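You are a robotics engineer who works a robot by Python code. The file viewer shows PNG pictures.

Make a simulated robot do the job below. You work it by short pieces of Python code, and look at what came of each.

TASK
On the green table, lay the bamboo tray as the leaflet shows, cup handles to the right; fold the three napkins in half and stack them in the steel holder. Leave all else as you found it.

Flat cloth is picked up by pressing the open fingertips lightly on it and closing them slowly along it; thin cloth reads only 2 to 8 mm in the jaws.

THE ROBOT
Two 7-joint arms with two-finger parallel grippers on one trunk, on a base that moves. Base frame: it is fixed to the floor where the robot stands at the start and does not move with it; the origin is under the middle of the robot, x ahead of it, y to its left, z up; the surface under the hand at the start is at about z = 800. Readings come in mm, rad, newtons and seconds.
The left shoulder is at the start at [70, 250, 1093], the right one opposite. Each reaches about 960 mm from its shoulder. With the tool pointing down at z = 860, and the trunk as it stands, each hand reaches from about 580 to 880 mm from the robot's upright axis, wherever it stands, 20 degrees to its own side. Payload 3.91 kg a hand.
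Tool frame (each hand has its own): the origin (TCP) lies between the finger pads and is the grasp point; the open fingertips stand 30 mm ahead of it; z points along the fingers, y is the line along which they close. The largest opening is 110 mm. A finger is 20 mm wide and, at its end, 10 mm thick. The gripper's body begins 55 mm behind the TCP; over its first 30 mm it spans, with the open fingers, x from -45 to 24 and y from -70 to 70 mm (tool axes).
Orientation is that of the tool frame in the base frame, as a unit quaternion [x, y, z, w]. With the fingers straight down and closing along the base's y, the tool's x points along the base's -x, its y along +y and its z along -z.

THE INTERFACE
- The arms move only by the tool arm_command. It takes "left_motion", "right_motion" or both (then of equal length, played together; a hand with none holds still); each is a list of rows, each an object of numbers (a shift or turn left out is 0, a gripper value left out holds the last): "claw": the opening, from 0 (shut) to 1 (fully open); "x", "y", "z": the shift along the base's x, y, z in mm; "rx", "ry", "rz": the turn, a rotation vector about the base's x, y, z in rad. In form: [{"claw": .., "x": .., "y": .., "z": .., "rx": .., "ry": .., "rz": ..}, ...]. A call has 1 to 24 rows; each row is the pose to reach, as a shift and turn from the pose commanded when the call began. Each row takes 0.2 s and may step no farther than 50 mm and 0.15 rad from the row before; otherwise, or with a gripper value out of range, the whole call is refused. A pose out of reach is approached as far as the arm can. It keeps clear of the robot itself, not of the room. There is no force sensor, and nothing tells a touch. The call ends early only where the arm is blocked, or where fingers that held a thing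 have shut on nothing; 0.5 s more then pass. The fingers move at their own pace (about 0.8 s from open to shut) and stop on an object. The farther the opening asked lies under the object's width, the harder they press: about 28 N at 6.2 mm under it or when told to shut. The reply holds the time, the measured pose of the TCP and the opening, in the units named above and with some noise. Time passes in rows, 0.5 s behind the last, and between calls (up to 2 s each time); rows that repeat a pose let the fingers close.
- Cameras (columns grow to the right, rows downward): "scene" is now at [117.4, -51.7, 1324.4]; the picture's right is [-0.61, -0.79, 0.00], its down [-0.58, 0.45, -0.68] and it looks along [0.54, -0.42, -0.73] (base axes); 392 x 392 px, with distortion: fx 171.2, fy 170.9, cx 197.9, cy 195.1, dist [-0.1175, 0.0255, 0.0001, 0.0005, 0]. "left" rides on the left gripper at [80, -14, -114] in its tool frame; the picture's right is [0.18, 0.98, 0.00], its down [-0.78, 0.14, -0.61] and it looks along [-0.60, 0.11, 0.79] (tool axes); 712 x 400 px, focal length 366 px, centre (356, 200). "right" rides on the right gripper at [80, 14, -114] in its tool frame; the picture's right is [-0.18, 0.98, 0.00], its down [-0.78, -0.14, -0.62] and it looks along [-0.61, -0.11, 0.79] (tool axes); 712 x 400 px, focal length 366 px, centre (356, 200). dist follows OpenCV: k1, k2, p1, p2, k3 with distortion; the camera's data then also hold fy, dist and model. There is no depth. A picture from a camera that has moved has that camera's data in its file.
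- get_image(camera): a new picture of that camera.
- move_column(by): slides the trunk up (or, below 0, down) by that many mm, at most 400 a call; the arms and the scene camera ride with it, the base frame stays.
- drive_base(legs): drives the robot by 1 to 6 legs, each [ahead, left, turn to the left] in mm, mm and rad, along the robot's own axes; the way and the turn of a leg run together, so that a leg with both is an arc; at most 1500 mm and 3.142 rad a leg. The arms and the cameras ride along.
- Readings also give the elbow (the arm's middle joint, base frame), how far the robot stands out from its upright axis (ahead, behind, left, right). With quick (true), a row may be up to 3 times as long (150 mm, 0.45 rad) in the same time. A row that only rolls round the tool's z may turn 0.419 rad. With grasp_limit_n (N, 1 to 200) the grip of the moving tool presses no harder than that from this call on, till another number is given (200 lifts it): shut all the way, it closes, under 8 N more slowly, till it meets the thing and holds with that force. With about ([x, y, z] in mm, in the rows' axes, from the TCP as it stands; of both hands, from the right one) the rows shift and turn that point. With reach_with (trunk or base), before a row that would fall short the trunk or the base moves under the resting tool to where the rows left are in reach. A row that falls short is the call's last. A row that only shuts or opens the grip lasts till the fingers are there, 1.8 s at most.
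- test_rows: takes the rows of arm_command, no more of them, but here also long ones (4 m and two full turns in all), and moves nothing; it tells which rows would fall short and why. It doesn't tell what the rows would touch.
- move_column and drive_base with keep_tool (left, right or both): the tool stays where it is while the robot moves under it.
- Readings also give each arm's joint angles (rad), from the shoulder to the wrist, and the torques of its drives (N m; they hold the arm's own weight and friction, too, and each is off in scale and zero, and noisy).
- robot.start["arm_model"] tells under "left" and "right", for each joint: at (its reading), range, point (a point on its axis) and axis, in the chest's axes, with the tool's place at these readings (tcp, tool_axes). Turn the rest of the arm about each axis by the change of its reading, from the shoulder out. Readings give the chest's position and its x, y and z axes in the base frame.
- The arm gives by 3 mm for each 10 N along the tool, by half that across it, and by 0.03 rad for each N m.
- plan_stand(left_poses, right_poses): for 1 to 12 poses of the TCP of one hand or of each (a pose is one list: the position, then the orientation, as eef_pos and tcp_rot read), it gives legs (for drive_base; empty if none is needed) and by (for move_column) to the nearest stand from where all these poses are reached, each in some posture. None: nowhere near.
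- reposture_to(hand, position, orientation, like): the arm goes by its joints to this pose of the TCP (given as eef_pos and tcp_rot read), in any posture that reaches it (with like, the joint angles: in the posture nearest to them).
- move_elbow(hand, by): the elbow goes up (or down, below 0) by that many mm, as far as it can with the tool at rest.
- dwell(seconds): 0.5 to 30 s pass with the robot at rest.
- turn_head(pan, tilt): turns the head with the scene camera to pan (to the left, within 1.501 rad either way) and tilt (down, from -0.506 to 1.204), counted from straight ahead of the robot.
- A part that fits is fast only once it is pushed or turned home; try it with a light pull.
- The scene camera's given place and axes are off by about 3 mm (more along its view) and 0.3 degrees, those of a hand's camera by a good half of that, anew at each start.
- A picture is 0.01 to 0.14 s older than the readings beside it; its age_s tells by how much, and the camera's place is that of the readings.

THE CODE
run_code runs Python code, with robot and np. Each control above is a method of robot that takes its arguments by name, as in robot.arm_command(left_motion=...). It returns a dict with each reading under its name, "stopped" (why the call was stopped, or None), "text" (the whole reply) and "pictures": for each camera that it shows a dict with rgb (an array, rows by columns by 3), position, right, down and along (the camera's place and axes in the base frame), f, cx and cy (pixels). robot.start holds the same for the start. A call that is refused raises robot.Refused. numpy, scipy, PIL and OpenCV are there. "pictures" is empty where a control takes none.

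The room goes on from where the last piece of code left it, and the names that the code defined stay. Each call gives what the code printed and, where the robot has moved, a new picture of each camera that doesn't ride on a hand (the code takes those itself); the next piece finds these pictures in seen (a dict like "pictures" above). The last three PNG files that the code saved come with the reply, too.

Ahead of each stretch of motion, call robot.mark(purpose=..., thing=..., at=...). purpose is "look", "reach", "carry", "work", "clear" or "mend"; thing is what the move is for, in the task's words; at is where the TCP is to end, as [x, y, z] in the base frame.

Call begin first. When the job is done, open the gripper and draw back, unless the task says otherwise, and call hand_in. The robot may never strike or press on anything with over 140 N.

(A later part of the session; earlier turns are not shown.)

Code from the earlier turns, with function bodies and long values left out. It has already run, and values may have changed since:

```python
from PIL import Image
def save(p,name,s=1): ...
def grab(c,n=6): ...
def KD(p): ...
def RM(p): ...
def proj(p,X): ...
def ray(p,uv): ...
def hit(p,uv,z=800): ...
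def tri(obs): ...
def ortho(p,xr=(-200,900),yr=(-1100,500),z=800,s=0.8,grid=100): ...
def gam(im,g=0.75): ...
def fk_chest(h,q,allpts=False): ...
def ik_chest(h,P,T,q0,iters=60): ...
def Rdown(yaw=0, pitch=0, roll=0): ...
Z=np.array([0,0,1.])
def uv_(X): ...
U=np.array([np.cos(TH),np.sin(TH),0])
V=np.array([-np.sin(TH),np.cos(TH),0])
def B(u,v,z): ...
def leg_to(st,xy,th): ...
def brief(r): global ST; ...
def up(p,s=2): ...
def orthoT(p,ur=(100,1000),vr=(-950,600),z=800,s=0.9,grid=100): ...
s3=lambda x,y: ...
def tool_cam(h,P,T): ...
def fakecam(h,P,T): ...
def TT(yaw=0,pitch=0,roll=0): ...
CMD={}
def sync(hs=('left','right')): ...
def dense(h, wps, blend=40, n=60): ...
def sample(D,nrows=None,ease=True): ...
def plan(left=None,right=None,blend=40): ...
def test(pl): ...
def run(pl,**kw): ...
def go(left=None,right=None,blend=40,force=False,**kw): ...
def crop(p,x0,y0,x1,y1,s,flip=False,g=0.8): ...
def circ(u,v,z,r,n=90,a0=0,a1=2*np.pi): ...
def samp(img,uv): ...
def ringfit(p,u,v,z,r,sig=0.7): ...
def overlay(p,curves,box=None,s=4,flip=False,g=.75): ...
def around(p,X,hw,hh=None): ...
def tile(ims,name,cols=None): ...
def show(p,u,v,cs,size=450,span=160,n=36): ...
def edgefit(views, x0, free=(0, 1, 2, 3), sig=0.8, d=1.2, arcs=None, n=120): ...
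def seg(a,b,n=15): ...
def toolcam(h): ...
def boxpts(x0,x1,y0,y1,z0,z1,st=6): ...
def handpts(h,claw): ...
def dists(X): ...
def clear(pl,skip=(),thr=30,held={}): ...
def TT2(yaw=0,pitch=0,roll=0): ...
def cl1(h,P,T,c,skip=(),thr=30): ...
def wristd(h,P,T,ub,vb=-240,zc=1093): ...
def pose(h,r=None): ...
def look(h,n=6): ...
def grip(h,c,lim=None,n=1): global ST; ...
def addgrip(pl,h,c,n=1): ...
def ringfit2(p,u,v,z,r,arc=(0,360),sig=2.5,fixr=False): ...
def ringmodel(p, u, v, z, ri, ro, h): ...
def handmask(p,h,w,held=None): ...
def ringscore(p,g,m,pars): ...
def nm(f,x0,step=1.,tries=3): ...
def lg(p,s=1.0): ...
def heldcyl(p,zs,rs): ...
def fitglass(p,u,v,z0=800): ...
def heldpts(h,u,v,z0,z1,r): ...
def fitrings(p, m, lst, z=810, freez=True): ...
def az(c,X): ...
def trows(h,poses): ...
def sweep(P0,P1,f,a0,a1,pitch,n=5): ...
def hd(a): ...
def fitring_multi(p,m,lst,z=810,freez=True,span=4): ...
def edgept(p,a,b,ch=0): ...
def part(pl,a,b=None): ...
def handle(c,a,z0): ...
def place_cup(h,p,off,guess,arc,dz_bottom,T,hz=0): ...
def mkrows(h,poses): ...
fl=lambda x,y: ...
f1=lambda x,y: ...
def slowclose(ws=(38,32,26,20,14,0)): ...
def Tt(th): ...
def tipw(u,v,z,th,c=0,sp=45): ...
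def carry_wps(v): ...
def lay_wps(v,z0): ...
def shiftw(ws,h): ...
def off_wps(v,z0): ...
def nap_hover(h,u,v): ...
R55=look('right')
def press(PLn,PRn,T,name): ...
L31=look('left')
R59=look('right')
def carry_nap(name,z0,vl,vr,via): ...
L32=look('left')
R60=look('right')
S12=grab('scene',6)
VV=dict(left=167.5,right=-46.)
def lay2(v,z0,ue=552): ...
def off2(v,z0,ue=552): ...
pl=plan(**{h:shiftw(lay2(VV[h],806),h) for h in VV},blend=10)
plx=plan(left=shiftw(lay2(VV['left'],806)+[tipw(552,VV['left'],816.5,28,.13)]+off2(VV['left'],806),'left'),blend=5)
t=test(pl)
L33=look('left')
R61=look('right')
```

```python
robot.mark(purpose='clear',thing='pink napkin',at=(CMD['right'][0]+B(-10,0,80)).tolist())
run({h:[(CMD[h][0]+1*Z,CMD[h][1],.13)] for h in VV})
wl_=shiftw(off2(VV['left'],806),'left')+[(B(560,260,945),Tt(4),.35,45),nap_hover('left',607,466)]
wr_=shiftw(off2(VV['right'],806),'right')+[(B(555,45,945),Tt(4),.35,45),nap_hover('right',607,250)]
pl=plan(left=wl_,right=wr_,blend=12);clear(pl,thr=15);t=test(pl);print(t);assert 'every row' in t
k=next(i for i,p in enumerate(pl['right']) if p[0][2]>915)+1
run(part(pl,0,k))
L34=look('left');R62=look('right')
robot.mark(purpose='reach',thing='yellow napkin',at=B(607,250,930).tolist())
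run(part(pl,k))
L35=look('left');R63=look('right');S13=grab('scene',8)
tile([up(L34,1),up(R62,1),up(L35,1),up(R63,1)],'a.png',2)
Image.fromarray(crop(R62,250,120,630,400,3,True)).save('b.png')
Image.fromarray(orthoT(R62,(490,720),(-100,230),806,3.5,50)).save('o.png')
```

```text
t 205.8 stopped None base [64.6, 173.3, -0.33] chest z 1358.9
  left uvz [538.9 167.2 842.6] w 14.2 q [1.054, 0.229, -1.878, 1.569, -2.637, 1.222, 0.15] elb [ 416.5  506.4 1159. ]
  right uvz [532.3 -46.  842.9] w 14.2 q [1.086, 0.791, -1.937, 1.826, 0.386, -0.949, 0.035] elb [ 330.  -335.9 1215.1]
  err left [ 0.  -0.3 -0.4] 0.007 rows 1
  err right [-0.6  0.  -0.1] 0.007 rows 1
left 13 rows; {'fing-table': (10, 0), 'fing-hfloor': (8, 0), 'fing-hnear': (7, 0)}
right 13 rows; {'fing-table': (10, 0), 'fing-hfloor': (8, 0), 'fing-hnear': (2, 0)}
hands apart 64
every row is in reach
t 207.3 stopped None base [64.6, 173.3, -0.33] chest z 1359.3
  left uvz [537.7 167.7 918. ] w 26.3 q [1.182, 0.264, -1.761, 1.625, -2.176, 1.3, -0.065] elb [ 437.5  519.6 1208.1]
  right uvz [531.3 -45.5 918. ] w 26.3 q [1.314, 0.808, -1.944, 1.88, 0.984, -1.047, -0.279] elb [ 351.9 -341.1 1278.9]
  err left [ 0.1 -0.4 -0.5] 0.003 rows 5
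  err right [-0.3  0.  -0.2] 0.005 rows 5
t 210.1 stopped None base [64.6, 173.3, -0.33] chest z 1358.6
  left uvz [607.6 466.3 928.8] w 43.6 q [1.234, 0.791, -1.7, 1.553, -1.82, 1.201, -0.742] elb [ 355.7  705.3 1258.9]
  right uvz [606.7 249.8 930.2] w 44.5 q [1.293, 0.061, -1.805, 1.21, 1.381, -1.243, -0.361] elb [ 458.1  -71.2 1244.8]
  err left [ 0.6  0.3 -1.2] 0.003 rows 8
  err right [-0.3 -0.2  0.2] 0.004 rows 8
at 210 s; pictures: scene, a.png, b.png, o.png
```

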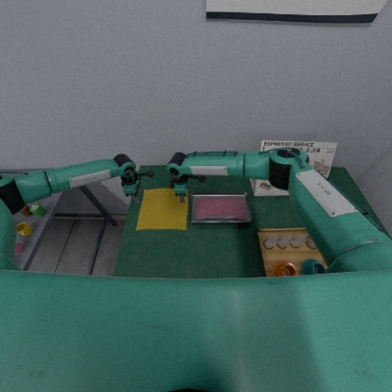

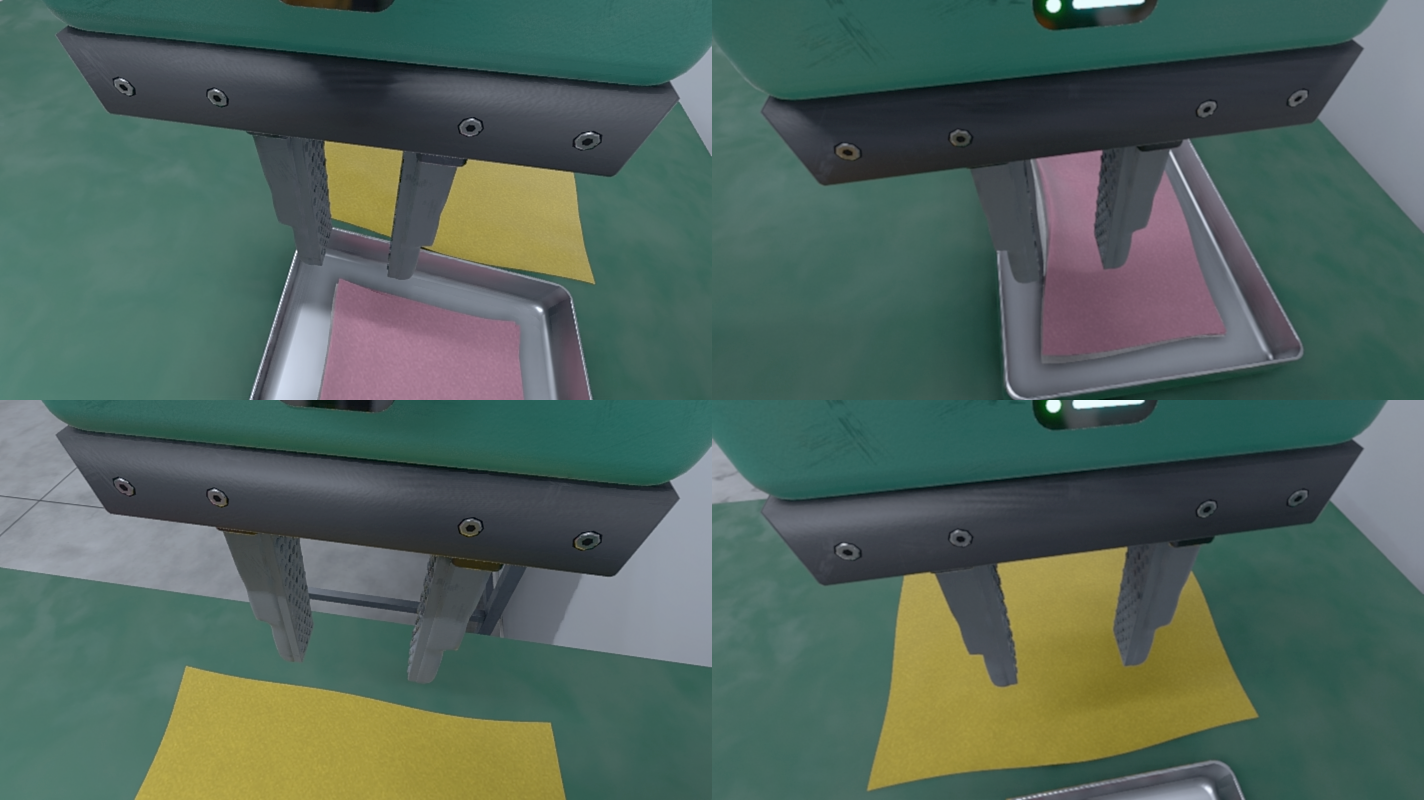

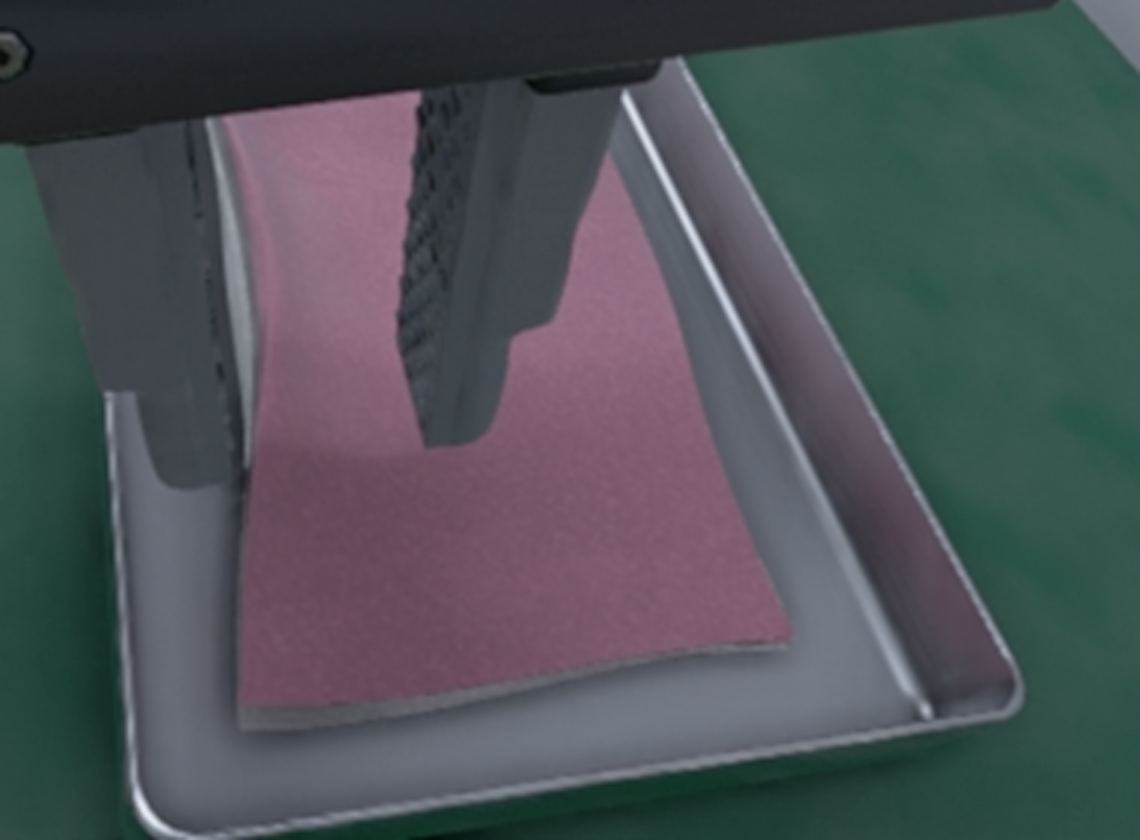

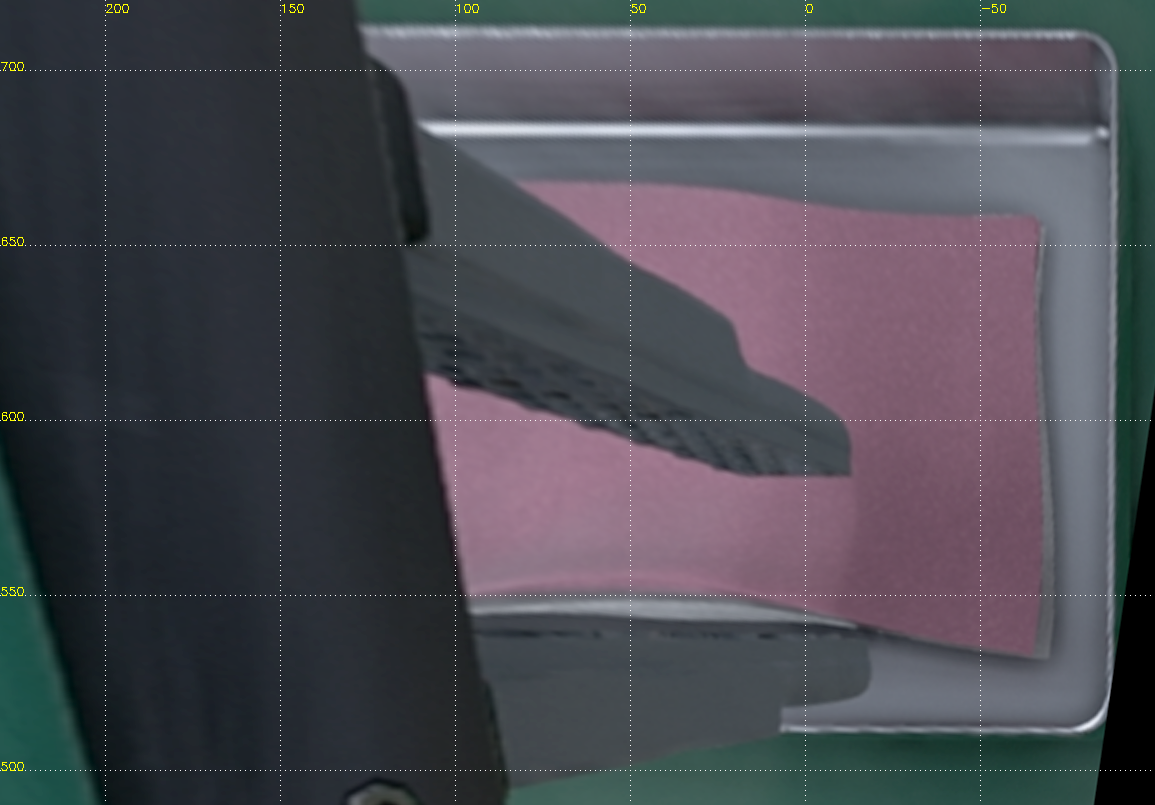

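```python
cl_=uv_(hit(L35,[f1(186,266),f1(551,323),f1(365,298)],802));cr_=uv_(hit(R63,[f1(868-712,390),f1(1258-712,316),f1(1075-712,362)],800.5));print(cl_,cr_)
PLn=B((cl_[0,0]+cl_[1,0])/2+1,cl_[2,1]-24.5,0);PRn=B((cr_[0,0]+cr_[1,0])/2+1,cr_[2,1]+25,0);print(uv_(PLn),uv_(PRn))
ang=np.degrees(np.arctan2((PLn-PRn)@V-7,(PLn-PRn)@U-5));print(ang)
print(cl1('right',PRn+829*Z,TT(ang,0),.41,thr=40))
e=press(PLn,PRn,TT(ang,0),'yellow napkin');print(e)
L36=look('left');R64=look('right');tile([up(L36,1),up(R64,1)],'a.png')
```

```text
[[478.9 488.8 802. ]
 [733.5 492.5 802. ]
 [610.6 487.8 802. ]] [[482.1 233.9 800.5]
 [734.4 234.2 800.5]
 [607.1 227.4 800.5]]
[[607.2 463.3   0. ]] [[609.3 252.4   0. ]]
91.98025696361823
{'f-table': -1, 'f-hfloor': 26, 'f-hleft': 26}
left 6 rows; {'fing-table': (-2, 5)}
right 6 rows; {'fing-table': (-2, 5)}
hands apart 61
every row is in reach
t 211.9 stopped None base [64.5, 173.3, -0.33] chest z 1359.2
  left uvz [606.9 462.6 832.2] w 45.4 q [1.096, 0.684, -1.723, 1.354, -1.878, 1.066, -0.749] elb [ 362.8  671.9 1209. ]
  right uvz [608.9 252.5 831. ] w 44.5 q [1.14, -0.033, -1.848, 0.946, 1.346, -1.117, -0.518] elb [ 434.6  -33.5 1188. ]
  err left [-0.3 -0.7  3.9] 0.009 rows 6
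  err right [-0.4  0.1  2.7] 0.003 rows 6
[np.float64(3.900000000000091), np.float64(2.7000000000000455)]
at 212 s; pictures: scene, a.png
```

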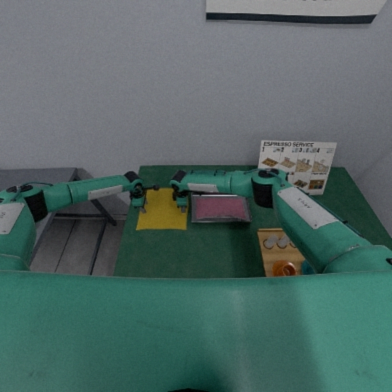

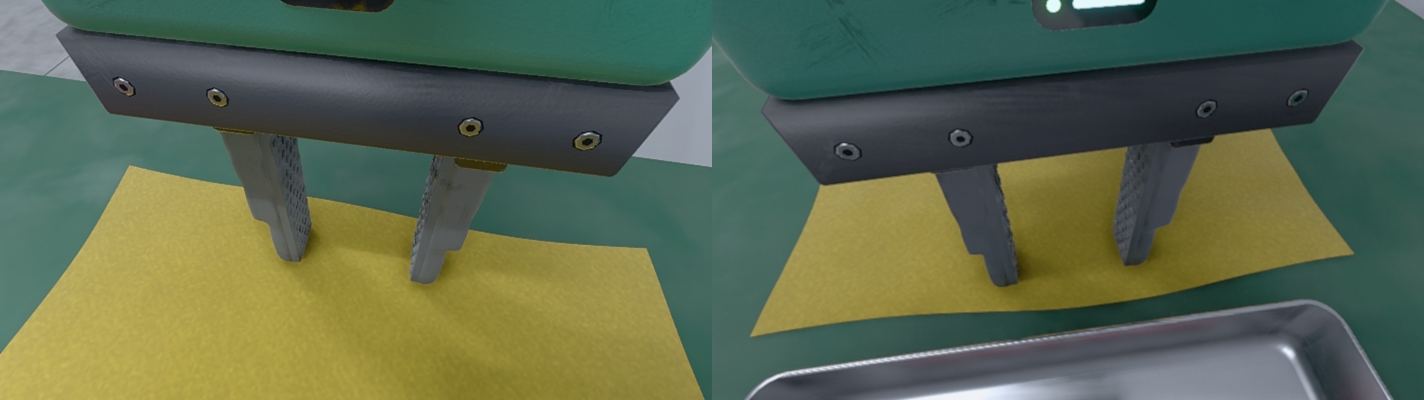

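```python
robot.mark(purpose='work',thing='yellow napkin',at=CMD['right'][0].tolist())
up_=dict(left=2.0,right=.9)
r=run({h:[(CMD[h][0]+up_[h]*Z,CMD[h][1],w/110) for w in (39,33,27,21,14,0)] for h in up_})
L37=look('left');R65=look('right');tile([up(L37,1),up(R65,1)],'a.png')
```

```text
t 218.9 stopped None base [64.6, 173.3, -0.33] chest z 1359.0
  left uvz [607.  462.5 832.3] w 2.2 q [1.094, 0.689, -1.721, 1.36, -1.878, 1.059, -0.75] elb [ 362.1  673.9 1208.9]
  right uvz [609.5 254.2 831.3] w 4.3 q [1.141, -0.035, -1.847, 0.946, 1.344, -1.117, -0.518] elb [ 435.2  -32.1 1187.9]
  err left [-0.2 -0.8  2. ] 0.006 rows 6
  err right [0.2 1.8 2.1] 0.005 rows 6
at 219 s; pictures: scene, a.png
```

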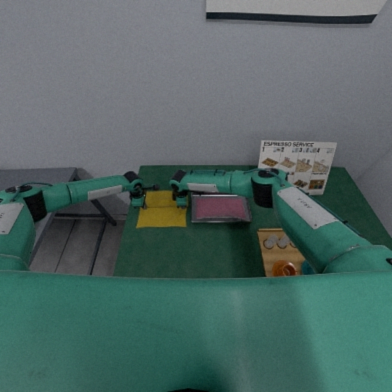

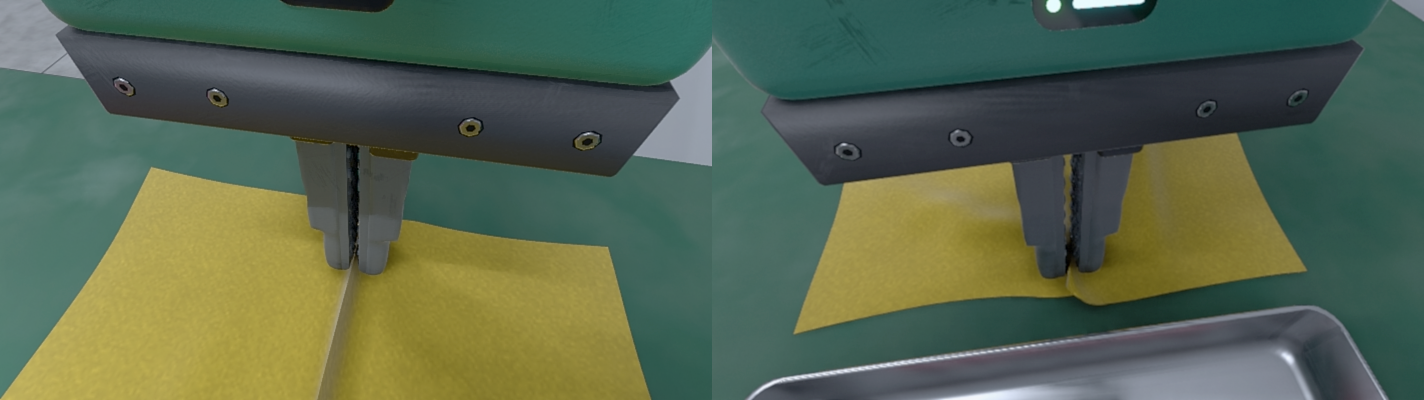

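```python
print('L',uv_(hit(L36,[f1(128,166),f1(647,248)],803)),uv_(hit(L37,[f1(151,168),f1(608,247)],803)))
print('R',uv_(hit(R64,[f1(750-712,336),f1(1354-712,254)],802)),uv_(hit(R65,[f1(793-712,334),f1(1306-712,271)],802)))
Image.fromarray(crop(R65,280,200,440,330,8,True,.7)).save('a.png')
S14=grab('scene',10);Image.fromarray(crop(S14,120,170,210,240,12)).save('b.png')
```

```text
L [[478.4 488.6 803. ]
 [733.5 493.5 803. ]] [[491.7 489.3 803. ]
 [716.8 489.8 803. ]]
R [[482.4 233.1 802. ]
 [733.  232.9 802. ]] [[498.8 233.  802. ]
 [708.7 229.9 802. ]]
at 219 s; pictures: a.png, b.png
```

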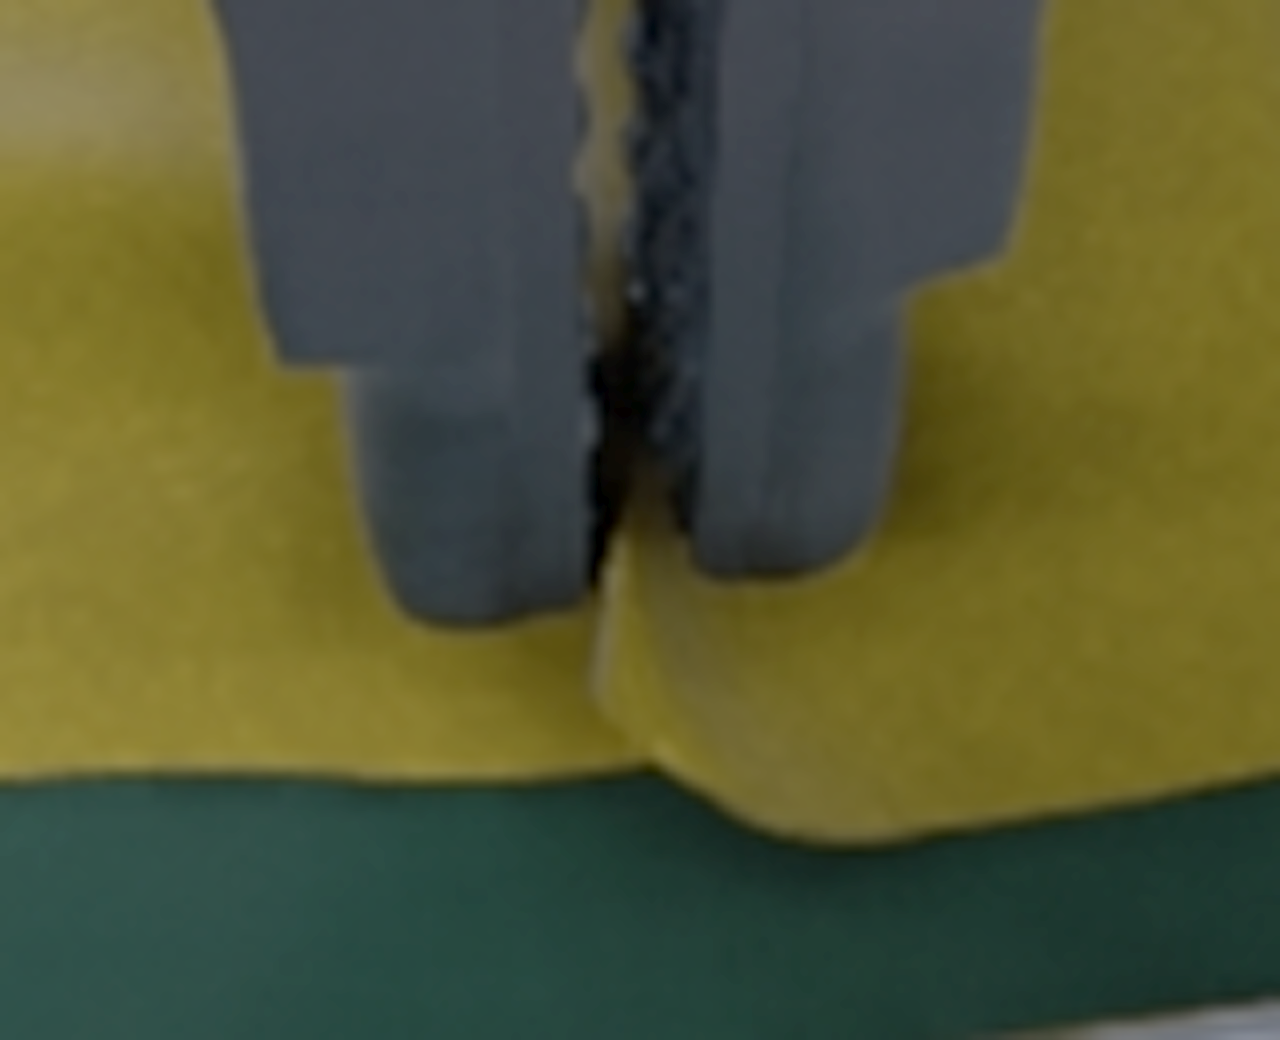

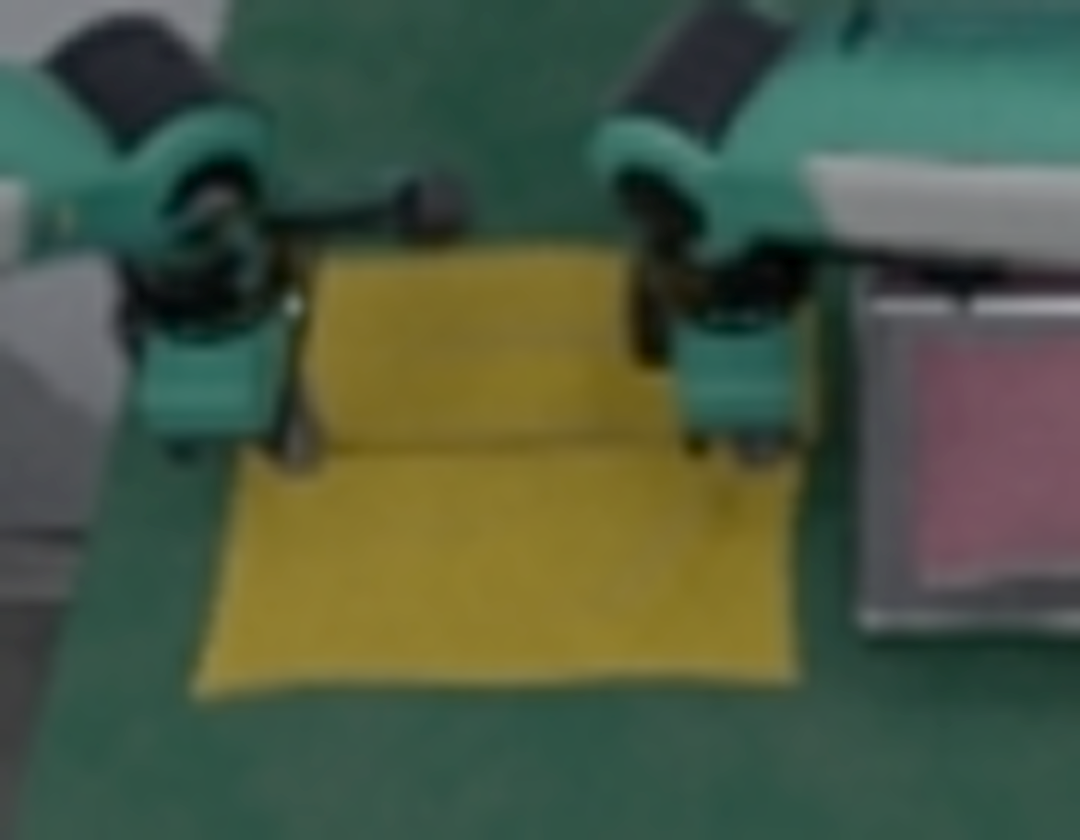

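```python
robot.mark(purpose='mend',thing='yellow napkin',at=(CMD['right'][0]+B(-4,0,3)).tolist())
P0=CMD['right'][0].copy();T0_=CMD['right'][1]
run({'right':[(P0+3.2*Z,T0_,0.),(P0+B(-2,0,3.6),T0_,.22),(P0+B(-4.5,0,3.6),T0_,.22)]})
R66=look('right');Image.fromarray(crop(R66,50,170,650,370,2.4,True,.7)).save('a.png')
Image.fromarray(crop(R66,280,200,440,330,7,True,.7)).save('b.png')
```

```text
t 219.9 stopped None base [64.6, 173.2, -0.33] chest z 1358.9
  left uvz [607.1 462.6 832.3] w 2.2 q [1.096, 0.689, -1.721, 1.361, -1.878, 1.061, -0.75] elb [ 361.7  674.6 1210.1]
  right uvz [604.3 252.3 832.7] w 24.3 q [1.145, -0.021, -1.848, 0.981, 1.333, -1.121, -0.494] elb [ 436.4  -38.1 1189.1]
  err right [-0.4 -0.1 -0.1] 0.004 rows 3
at 220 s; pictures: scene, a.png, b.png
```

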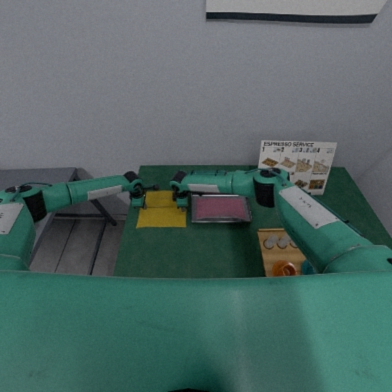

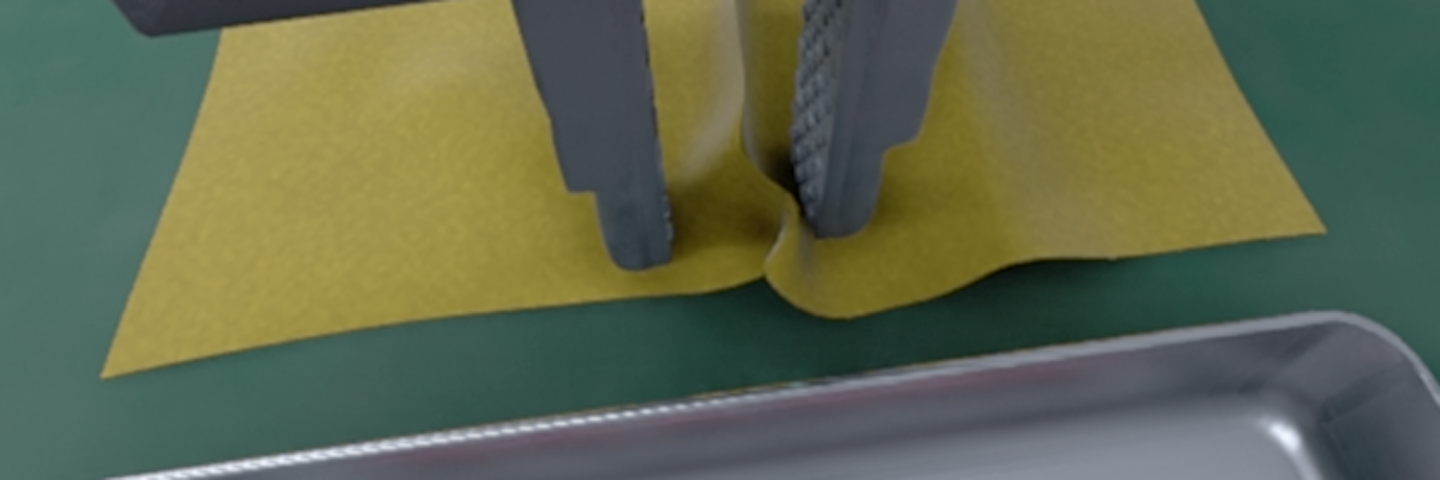

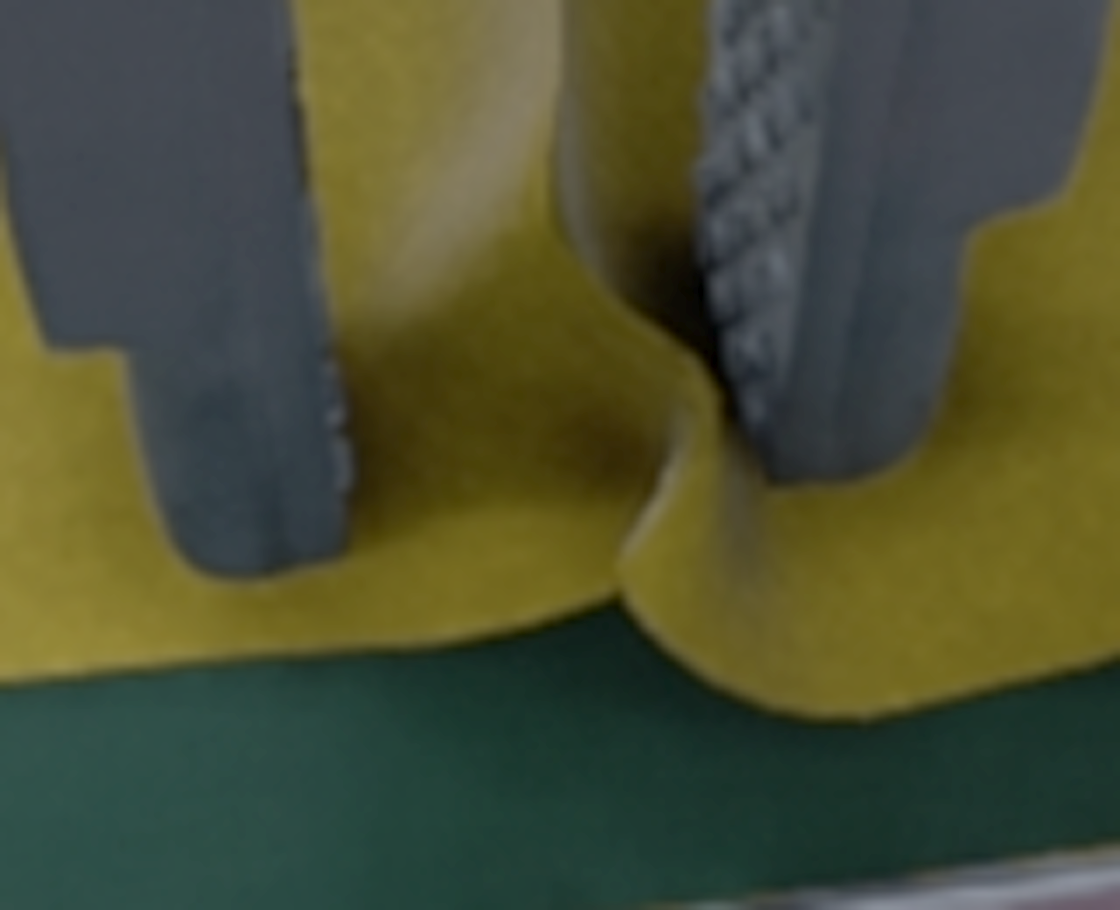

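```python
P1=CMD['right'][0]+B(2.5,-1.5,0)
robot.mark(purpose='mend',thing='yellow napkin',at=(P1-3.4*Z).tolist())
run({'right':[(P1,T0_,.27),(P1-3.4*Z,T0_,.27),(P1-3.4*Z+B(0,-.7,0),T0_,.34),(P1-3.4*Z+B(0,-1.4,0),T0_,.41),(P1-3.4*Z+B(0,-2,0),T0_,.47)]})
R67=look('right');Image.fromarray(crop(R67,50,170,650,370,2.4,True,.7)).save('a.png')
Image.fromarray(crop(R67,260,180,460,330,6,True,.7)).save('b.png')
```

```text
t 221.0 stopped None base [64.6, 173.3, -0.33] chest z 1359.0
  left uvz [607.  462.6 832.3] w 2.2 q [1.094, 0.689, -1.721, 1.361, -1.878, 1.059, -0.75] elb [ 362.1  673.5 1209. ]
  right uvz [606.6 250.6 830.8] w 51.1 q [1.14, -0.023, -1.847, 0.967, 1.335, -1.121, -0.51] elb [ 435.   -37.6 1187.8]
  err right [-0.7  1.7  1.4] 0.004 rows 5
at 221 s; pictures: scene, a.png, b.png
```

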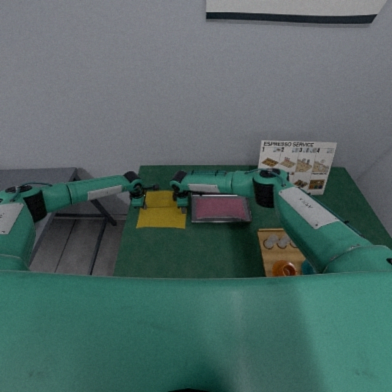

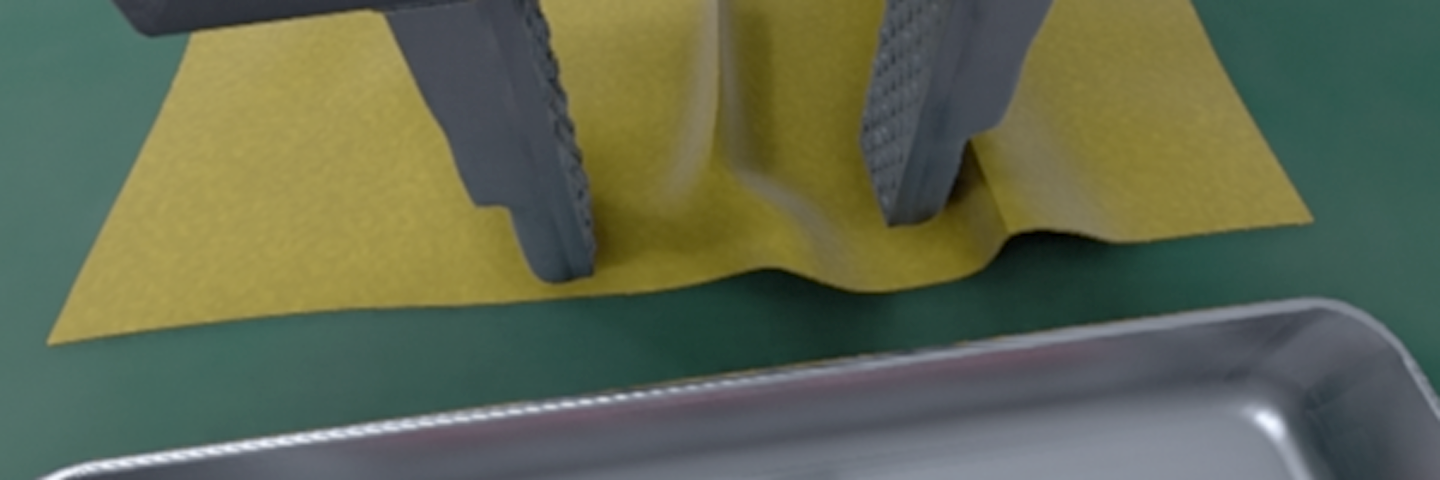

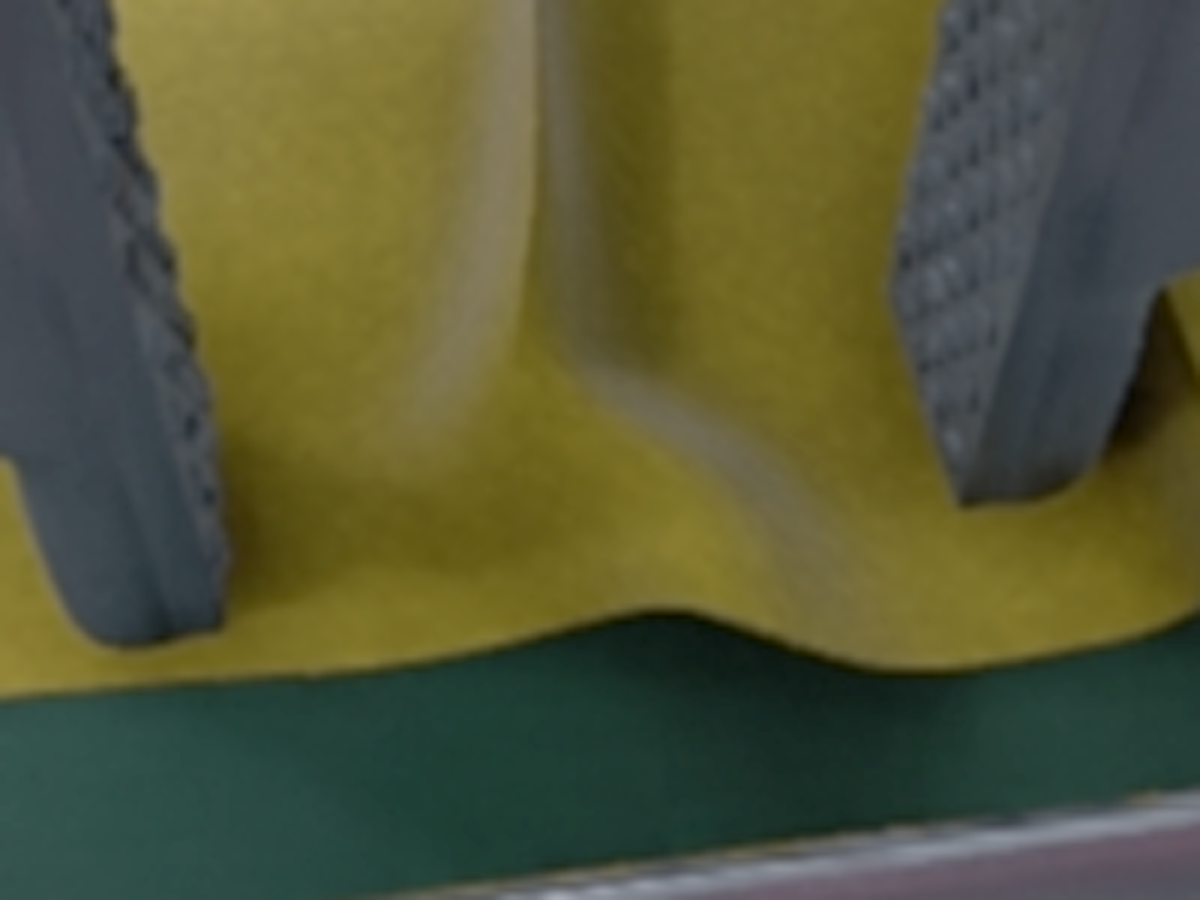

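```python
c6=lambda x,y:f1(260+x/6,180+y/6);c24=lambda x,y:f1(50+x/2.4,170+y/2.4)
print('crest',uv_(hit(R67,[c6(538,0),c6(535,150),c6(525,300)],812)),'fade',uv_(hit(R67,[c6(530,390)],807)),'bump',uv_(hit(R67,[c6(665,610)],808)))
print('corners',uv_(hit(R67,[c24(48,345),c24(1313,221),c24(560,298),c24(880,292)],802)))
L38=look('left');print('L',uv_(hit(L38,[f1(151,168),f1(608,247)],803)));S15=grab('scene',10)
tile([up(L38,1),crop(S15,120,170,210,240,7)],'a.png')
```

```text
crest [[607.4 283.7 812. ]
 [605.2 268.9 812. ]
 [602.7 255.6 812. ]] fade [[602.4 251.1 807. ]] bump [[609.1 232.3 808. ]]
corners [[489.  238.3 802. ]
 [708.8 230.3 802. ]
 [573.3 234.7 802. ]
 [627.8 228.  802. ]]
L [[491.8 489.3 803. ]
 [716.8 489.8 803. ]]
at 221 s; pictures: a.png
```

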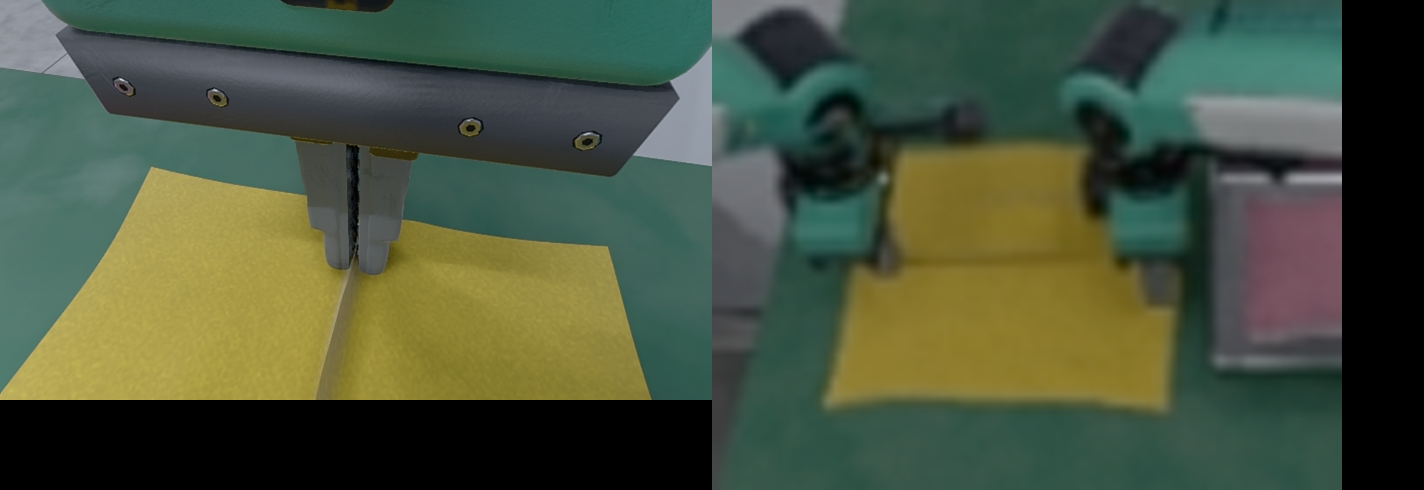

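```python
sync(['right']);Pa=CMD['right'][0].copy();Tn=TT(88,0);Pb=B(604.6,263.5,0)
robot.mark(purpose='mend',thing='yellow napkin',at=(Pb+829.2*Z).tolist())
run({'right':[(Pa+5.5*Z,T0_,.46),((Pa*[1,1,0]+Pb)/2+836*Z,Tn,.37),(Pb+834.5*Z,Tn,.3),(Pb+829.4*Z,Tn,.3)]})
r=run({'right':[(CMD['right'][0],Tn,w/110) for w in (27,21,14,0)]})
R68=look('right');Image.fromarray(crop(R68,50,170,650,370,2.4,True,.7)).save('a.png')
Image.fromarray(crop(R68,260,180,460,330,6,True,.7)).save('b.png')
```

```text
t 222.1 stopped None base [64.6, 173.2, -0.33] chest z 1359.1
  left uvz [607.  462.5 832.3] w 2.2 q [1.094, 0.689, -1.721, 1.36, -1.878, 1.059, -0.75] elb [ 362.1  673.5 1209. ]
  right uvz [605.3 262.2 830.8] w 33.1 q [1.129, -0.052, -1.834, 0.934, 1.326, -1.131, -0.436] elb [ 433.   -25.5 1184. ]
  err right [ 0.7 -1.3  1.4] 0.002 rows 4
t 224.1 stopped None base [64.6, 173.3, -0.33] chest z 1359.0
  left uvz [607.  462.6 832.3] w 2.2 q [1.094, 0.689, -1.721, 1.36, -1.878, 1.059, -0.752] elb [ 362.1  673.5 1209. ]
  right uvz [604.6 262.7 830.8] w 2.0 q [1.129, -0.049, -1.833, 0.941, 1.321, -1.129, -0.429] elb [ 432.6  -26.7 1184. ]
  err right [-0.  -0.8  1.4] 0.006 rows 4
at 224 s; pictures: scene, a.png, b.png
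```

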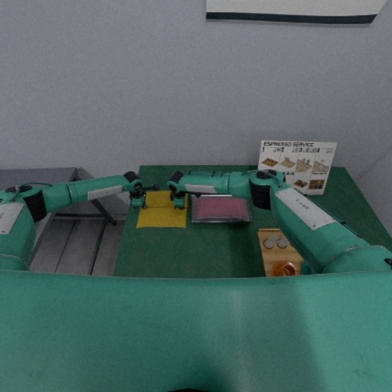

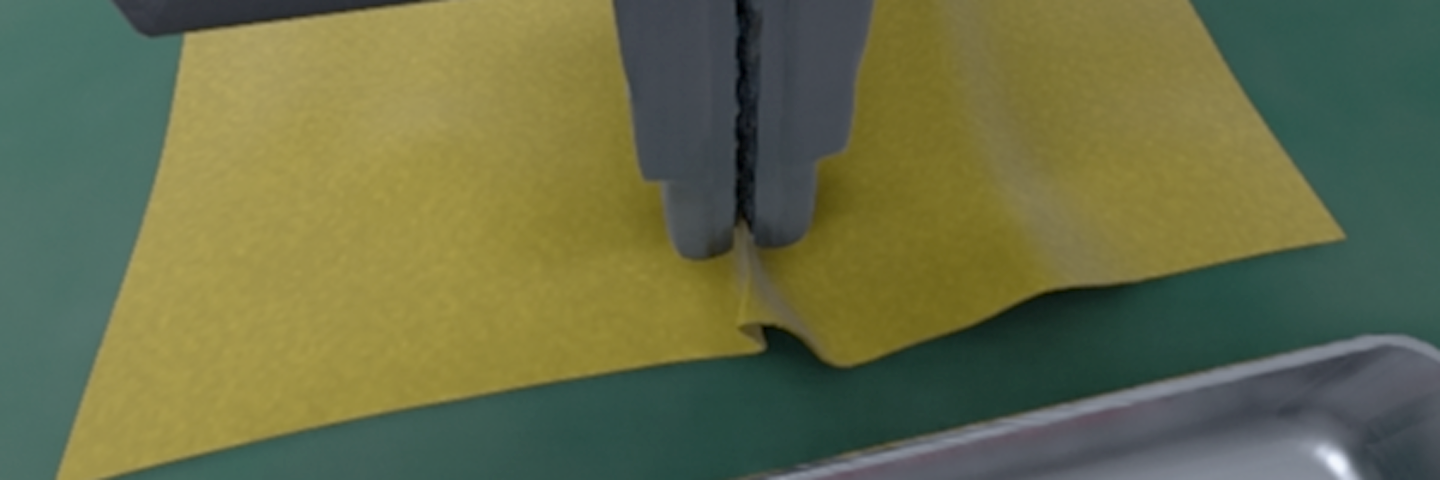

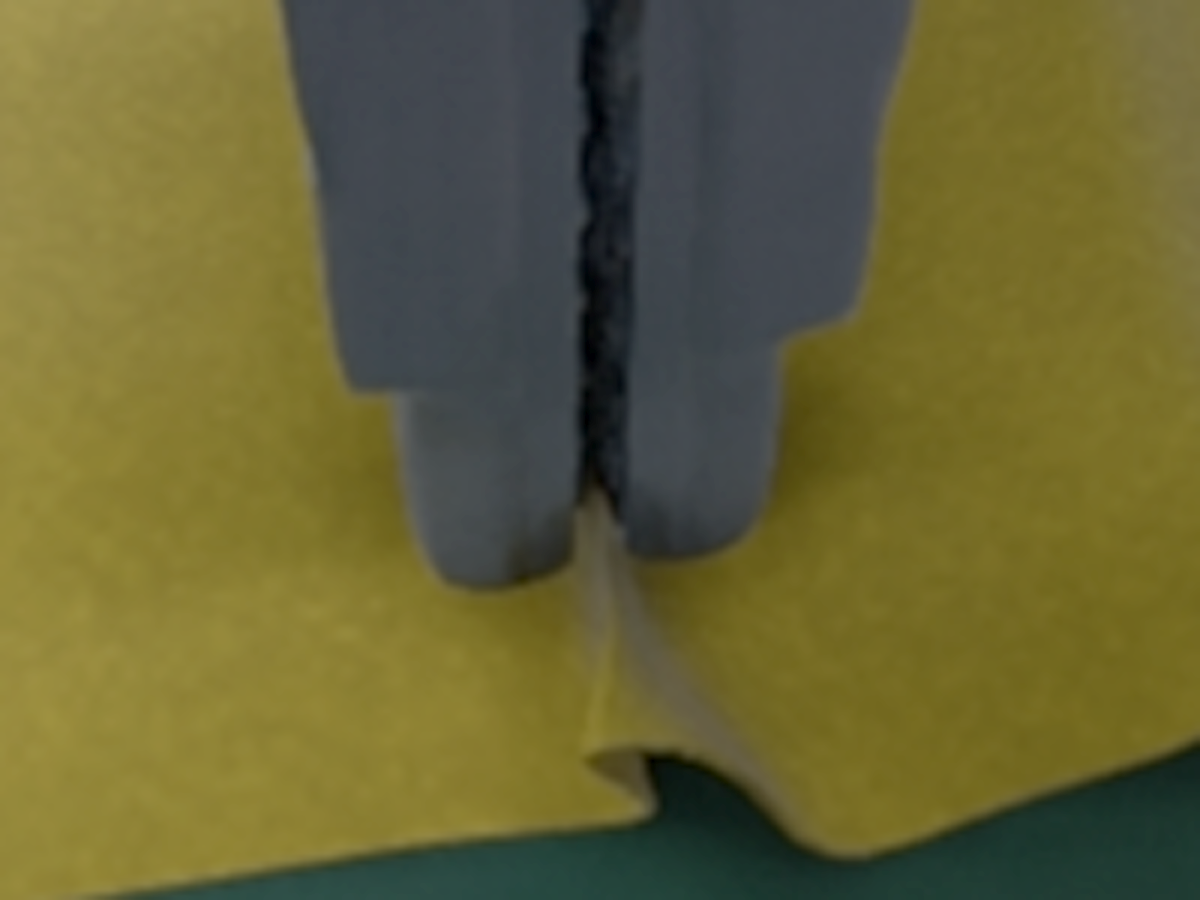

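```python
import inspect
pL=look('left');pR=look('right');ps=grab('scene',6)
tile([pL['rgb'],pR['rgb']],'hands.png',1) if False else None
from PIL import Image
Image.fromarray(np.vstack([pL['rgb'],pR['rgb']]).astype(np.uint8)).save('hands.png')
Image.fromarray(ps['rgb'].astype(np.uint8)).resize((1176,1176),Image.BICUBIC).save('scene.png')
pl=carry_nap('yellow napkin',809,167.5,-34.5,(620,190,8,25))
clear(pl);print(test(pl))
for a,b in zip(pl['left'],pl['right']): print(np.round(uv_(a[0])[0]),np.round(uv_(b[0])[0]))
```

```text
gap [199.8 199.8 199.8 199.8 199.8 199.8 200.1 200.8 201.5 202.1 202.1 202.1 202.1 202.1 202.1 202.1 202.1 202.1 202.1]
left 19 rows; {'fing-table': (6, 0)}
right 19 rows; {'fing-table': (5, 0)}
hands apart 50
every row is in reach
[607. 463. 841.] [605. 264. 840.]
[607. 463. 863.] [605. 264. 862.]
[607. 463. 885.] [605. 264. 884.]
[607. 463. 906.] [605. 264. 906.]
[607. 463. 928.] [605. 264. 927.]
[607. 462. 950.] [605. 262. 949.]
[609. 447. 971.] [606. 247. 970.]
[612. 415. 983.] [607. 214. 982.]
[614. 384. 994.] [609. 182. 994.]
[ 618.  352. 1002.] [ 612.  150. 1002.]
[ 623.  322. 1002.] [ 617.  120. 1002.]
[ 628.  293. 1001.] [ 622.   91. 1001.]
[633. 264. 999.] [627.  62. 999.]
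[638. 235. 998.] [632.  33. 998.]
[643. 206. 996.] [637.   4. 996.]
[650. 184. 989.] [644. -18. 989.]
[660. 171. 978.] [654. -31. 978.]
[662. 168. 965.] [656. -34. 965.]
[663. 168. 960.] [657. -34. 960.]
at 224 s; pictures: scene, hands.png, scene.png
```

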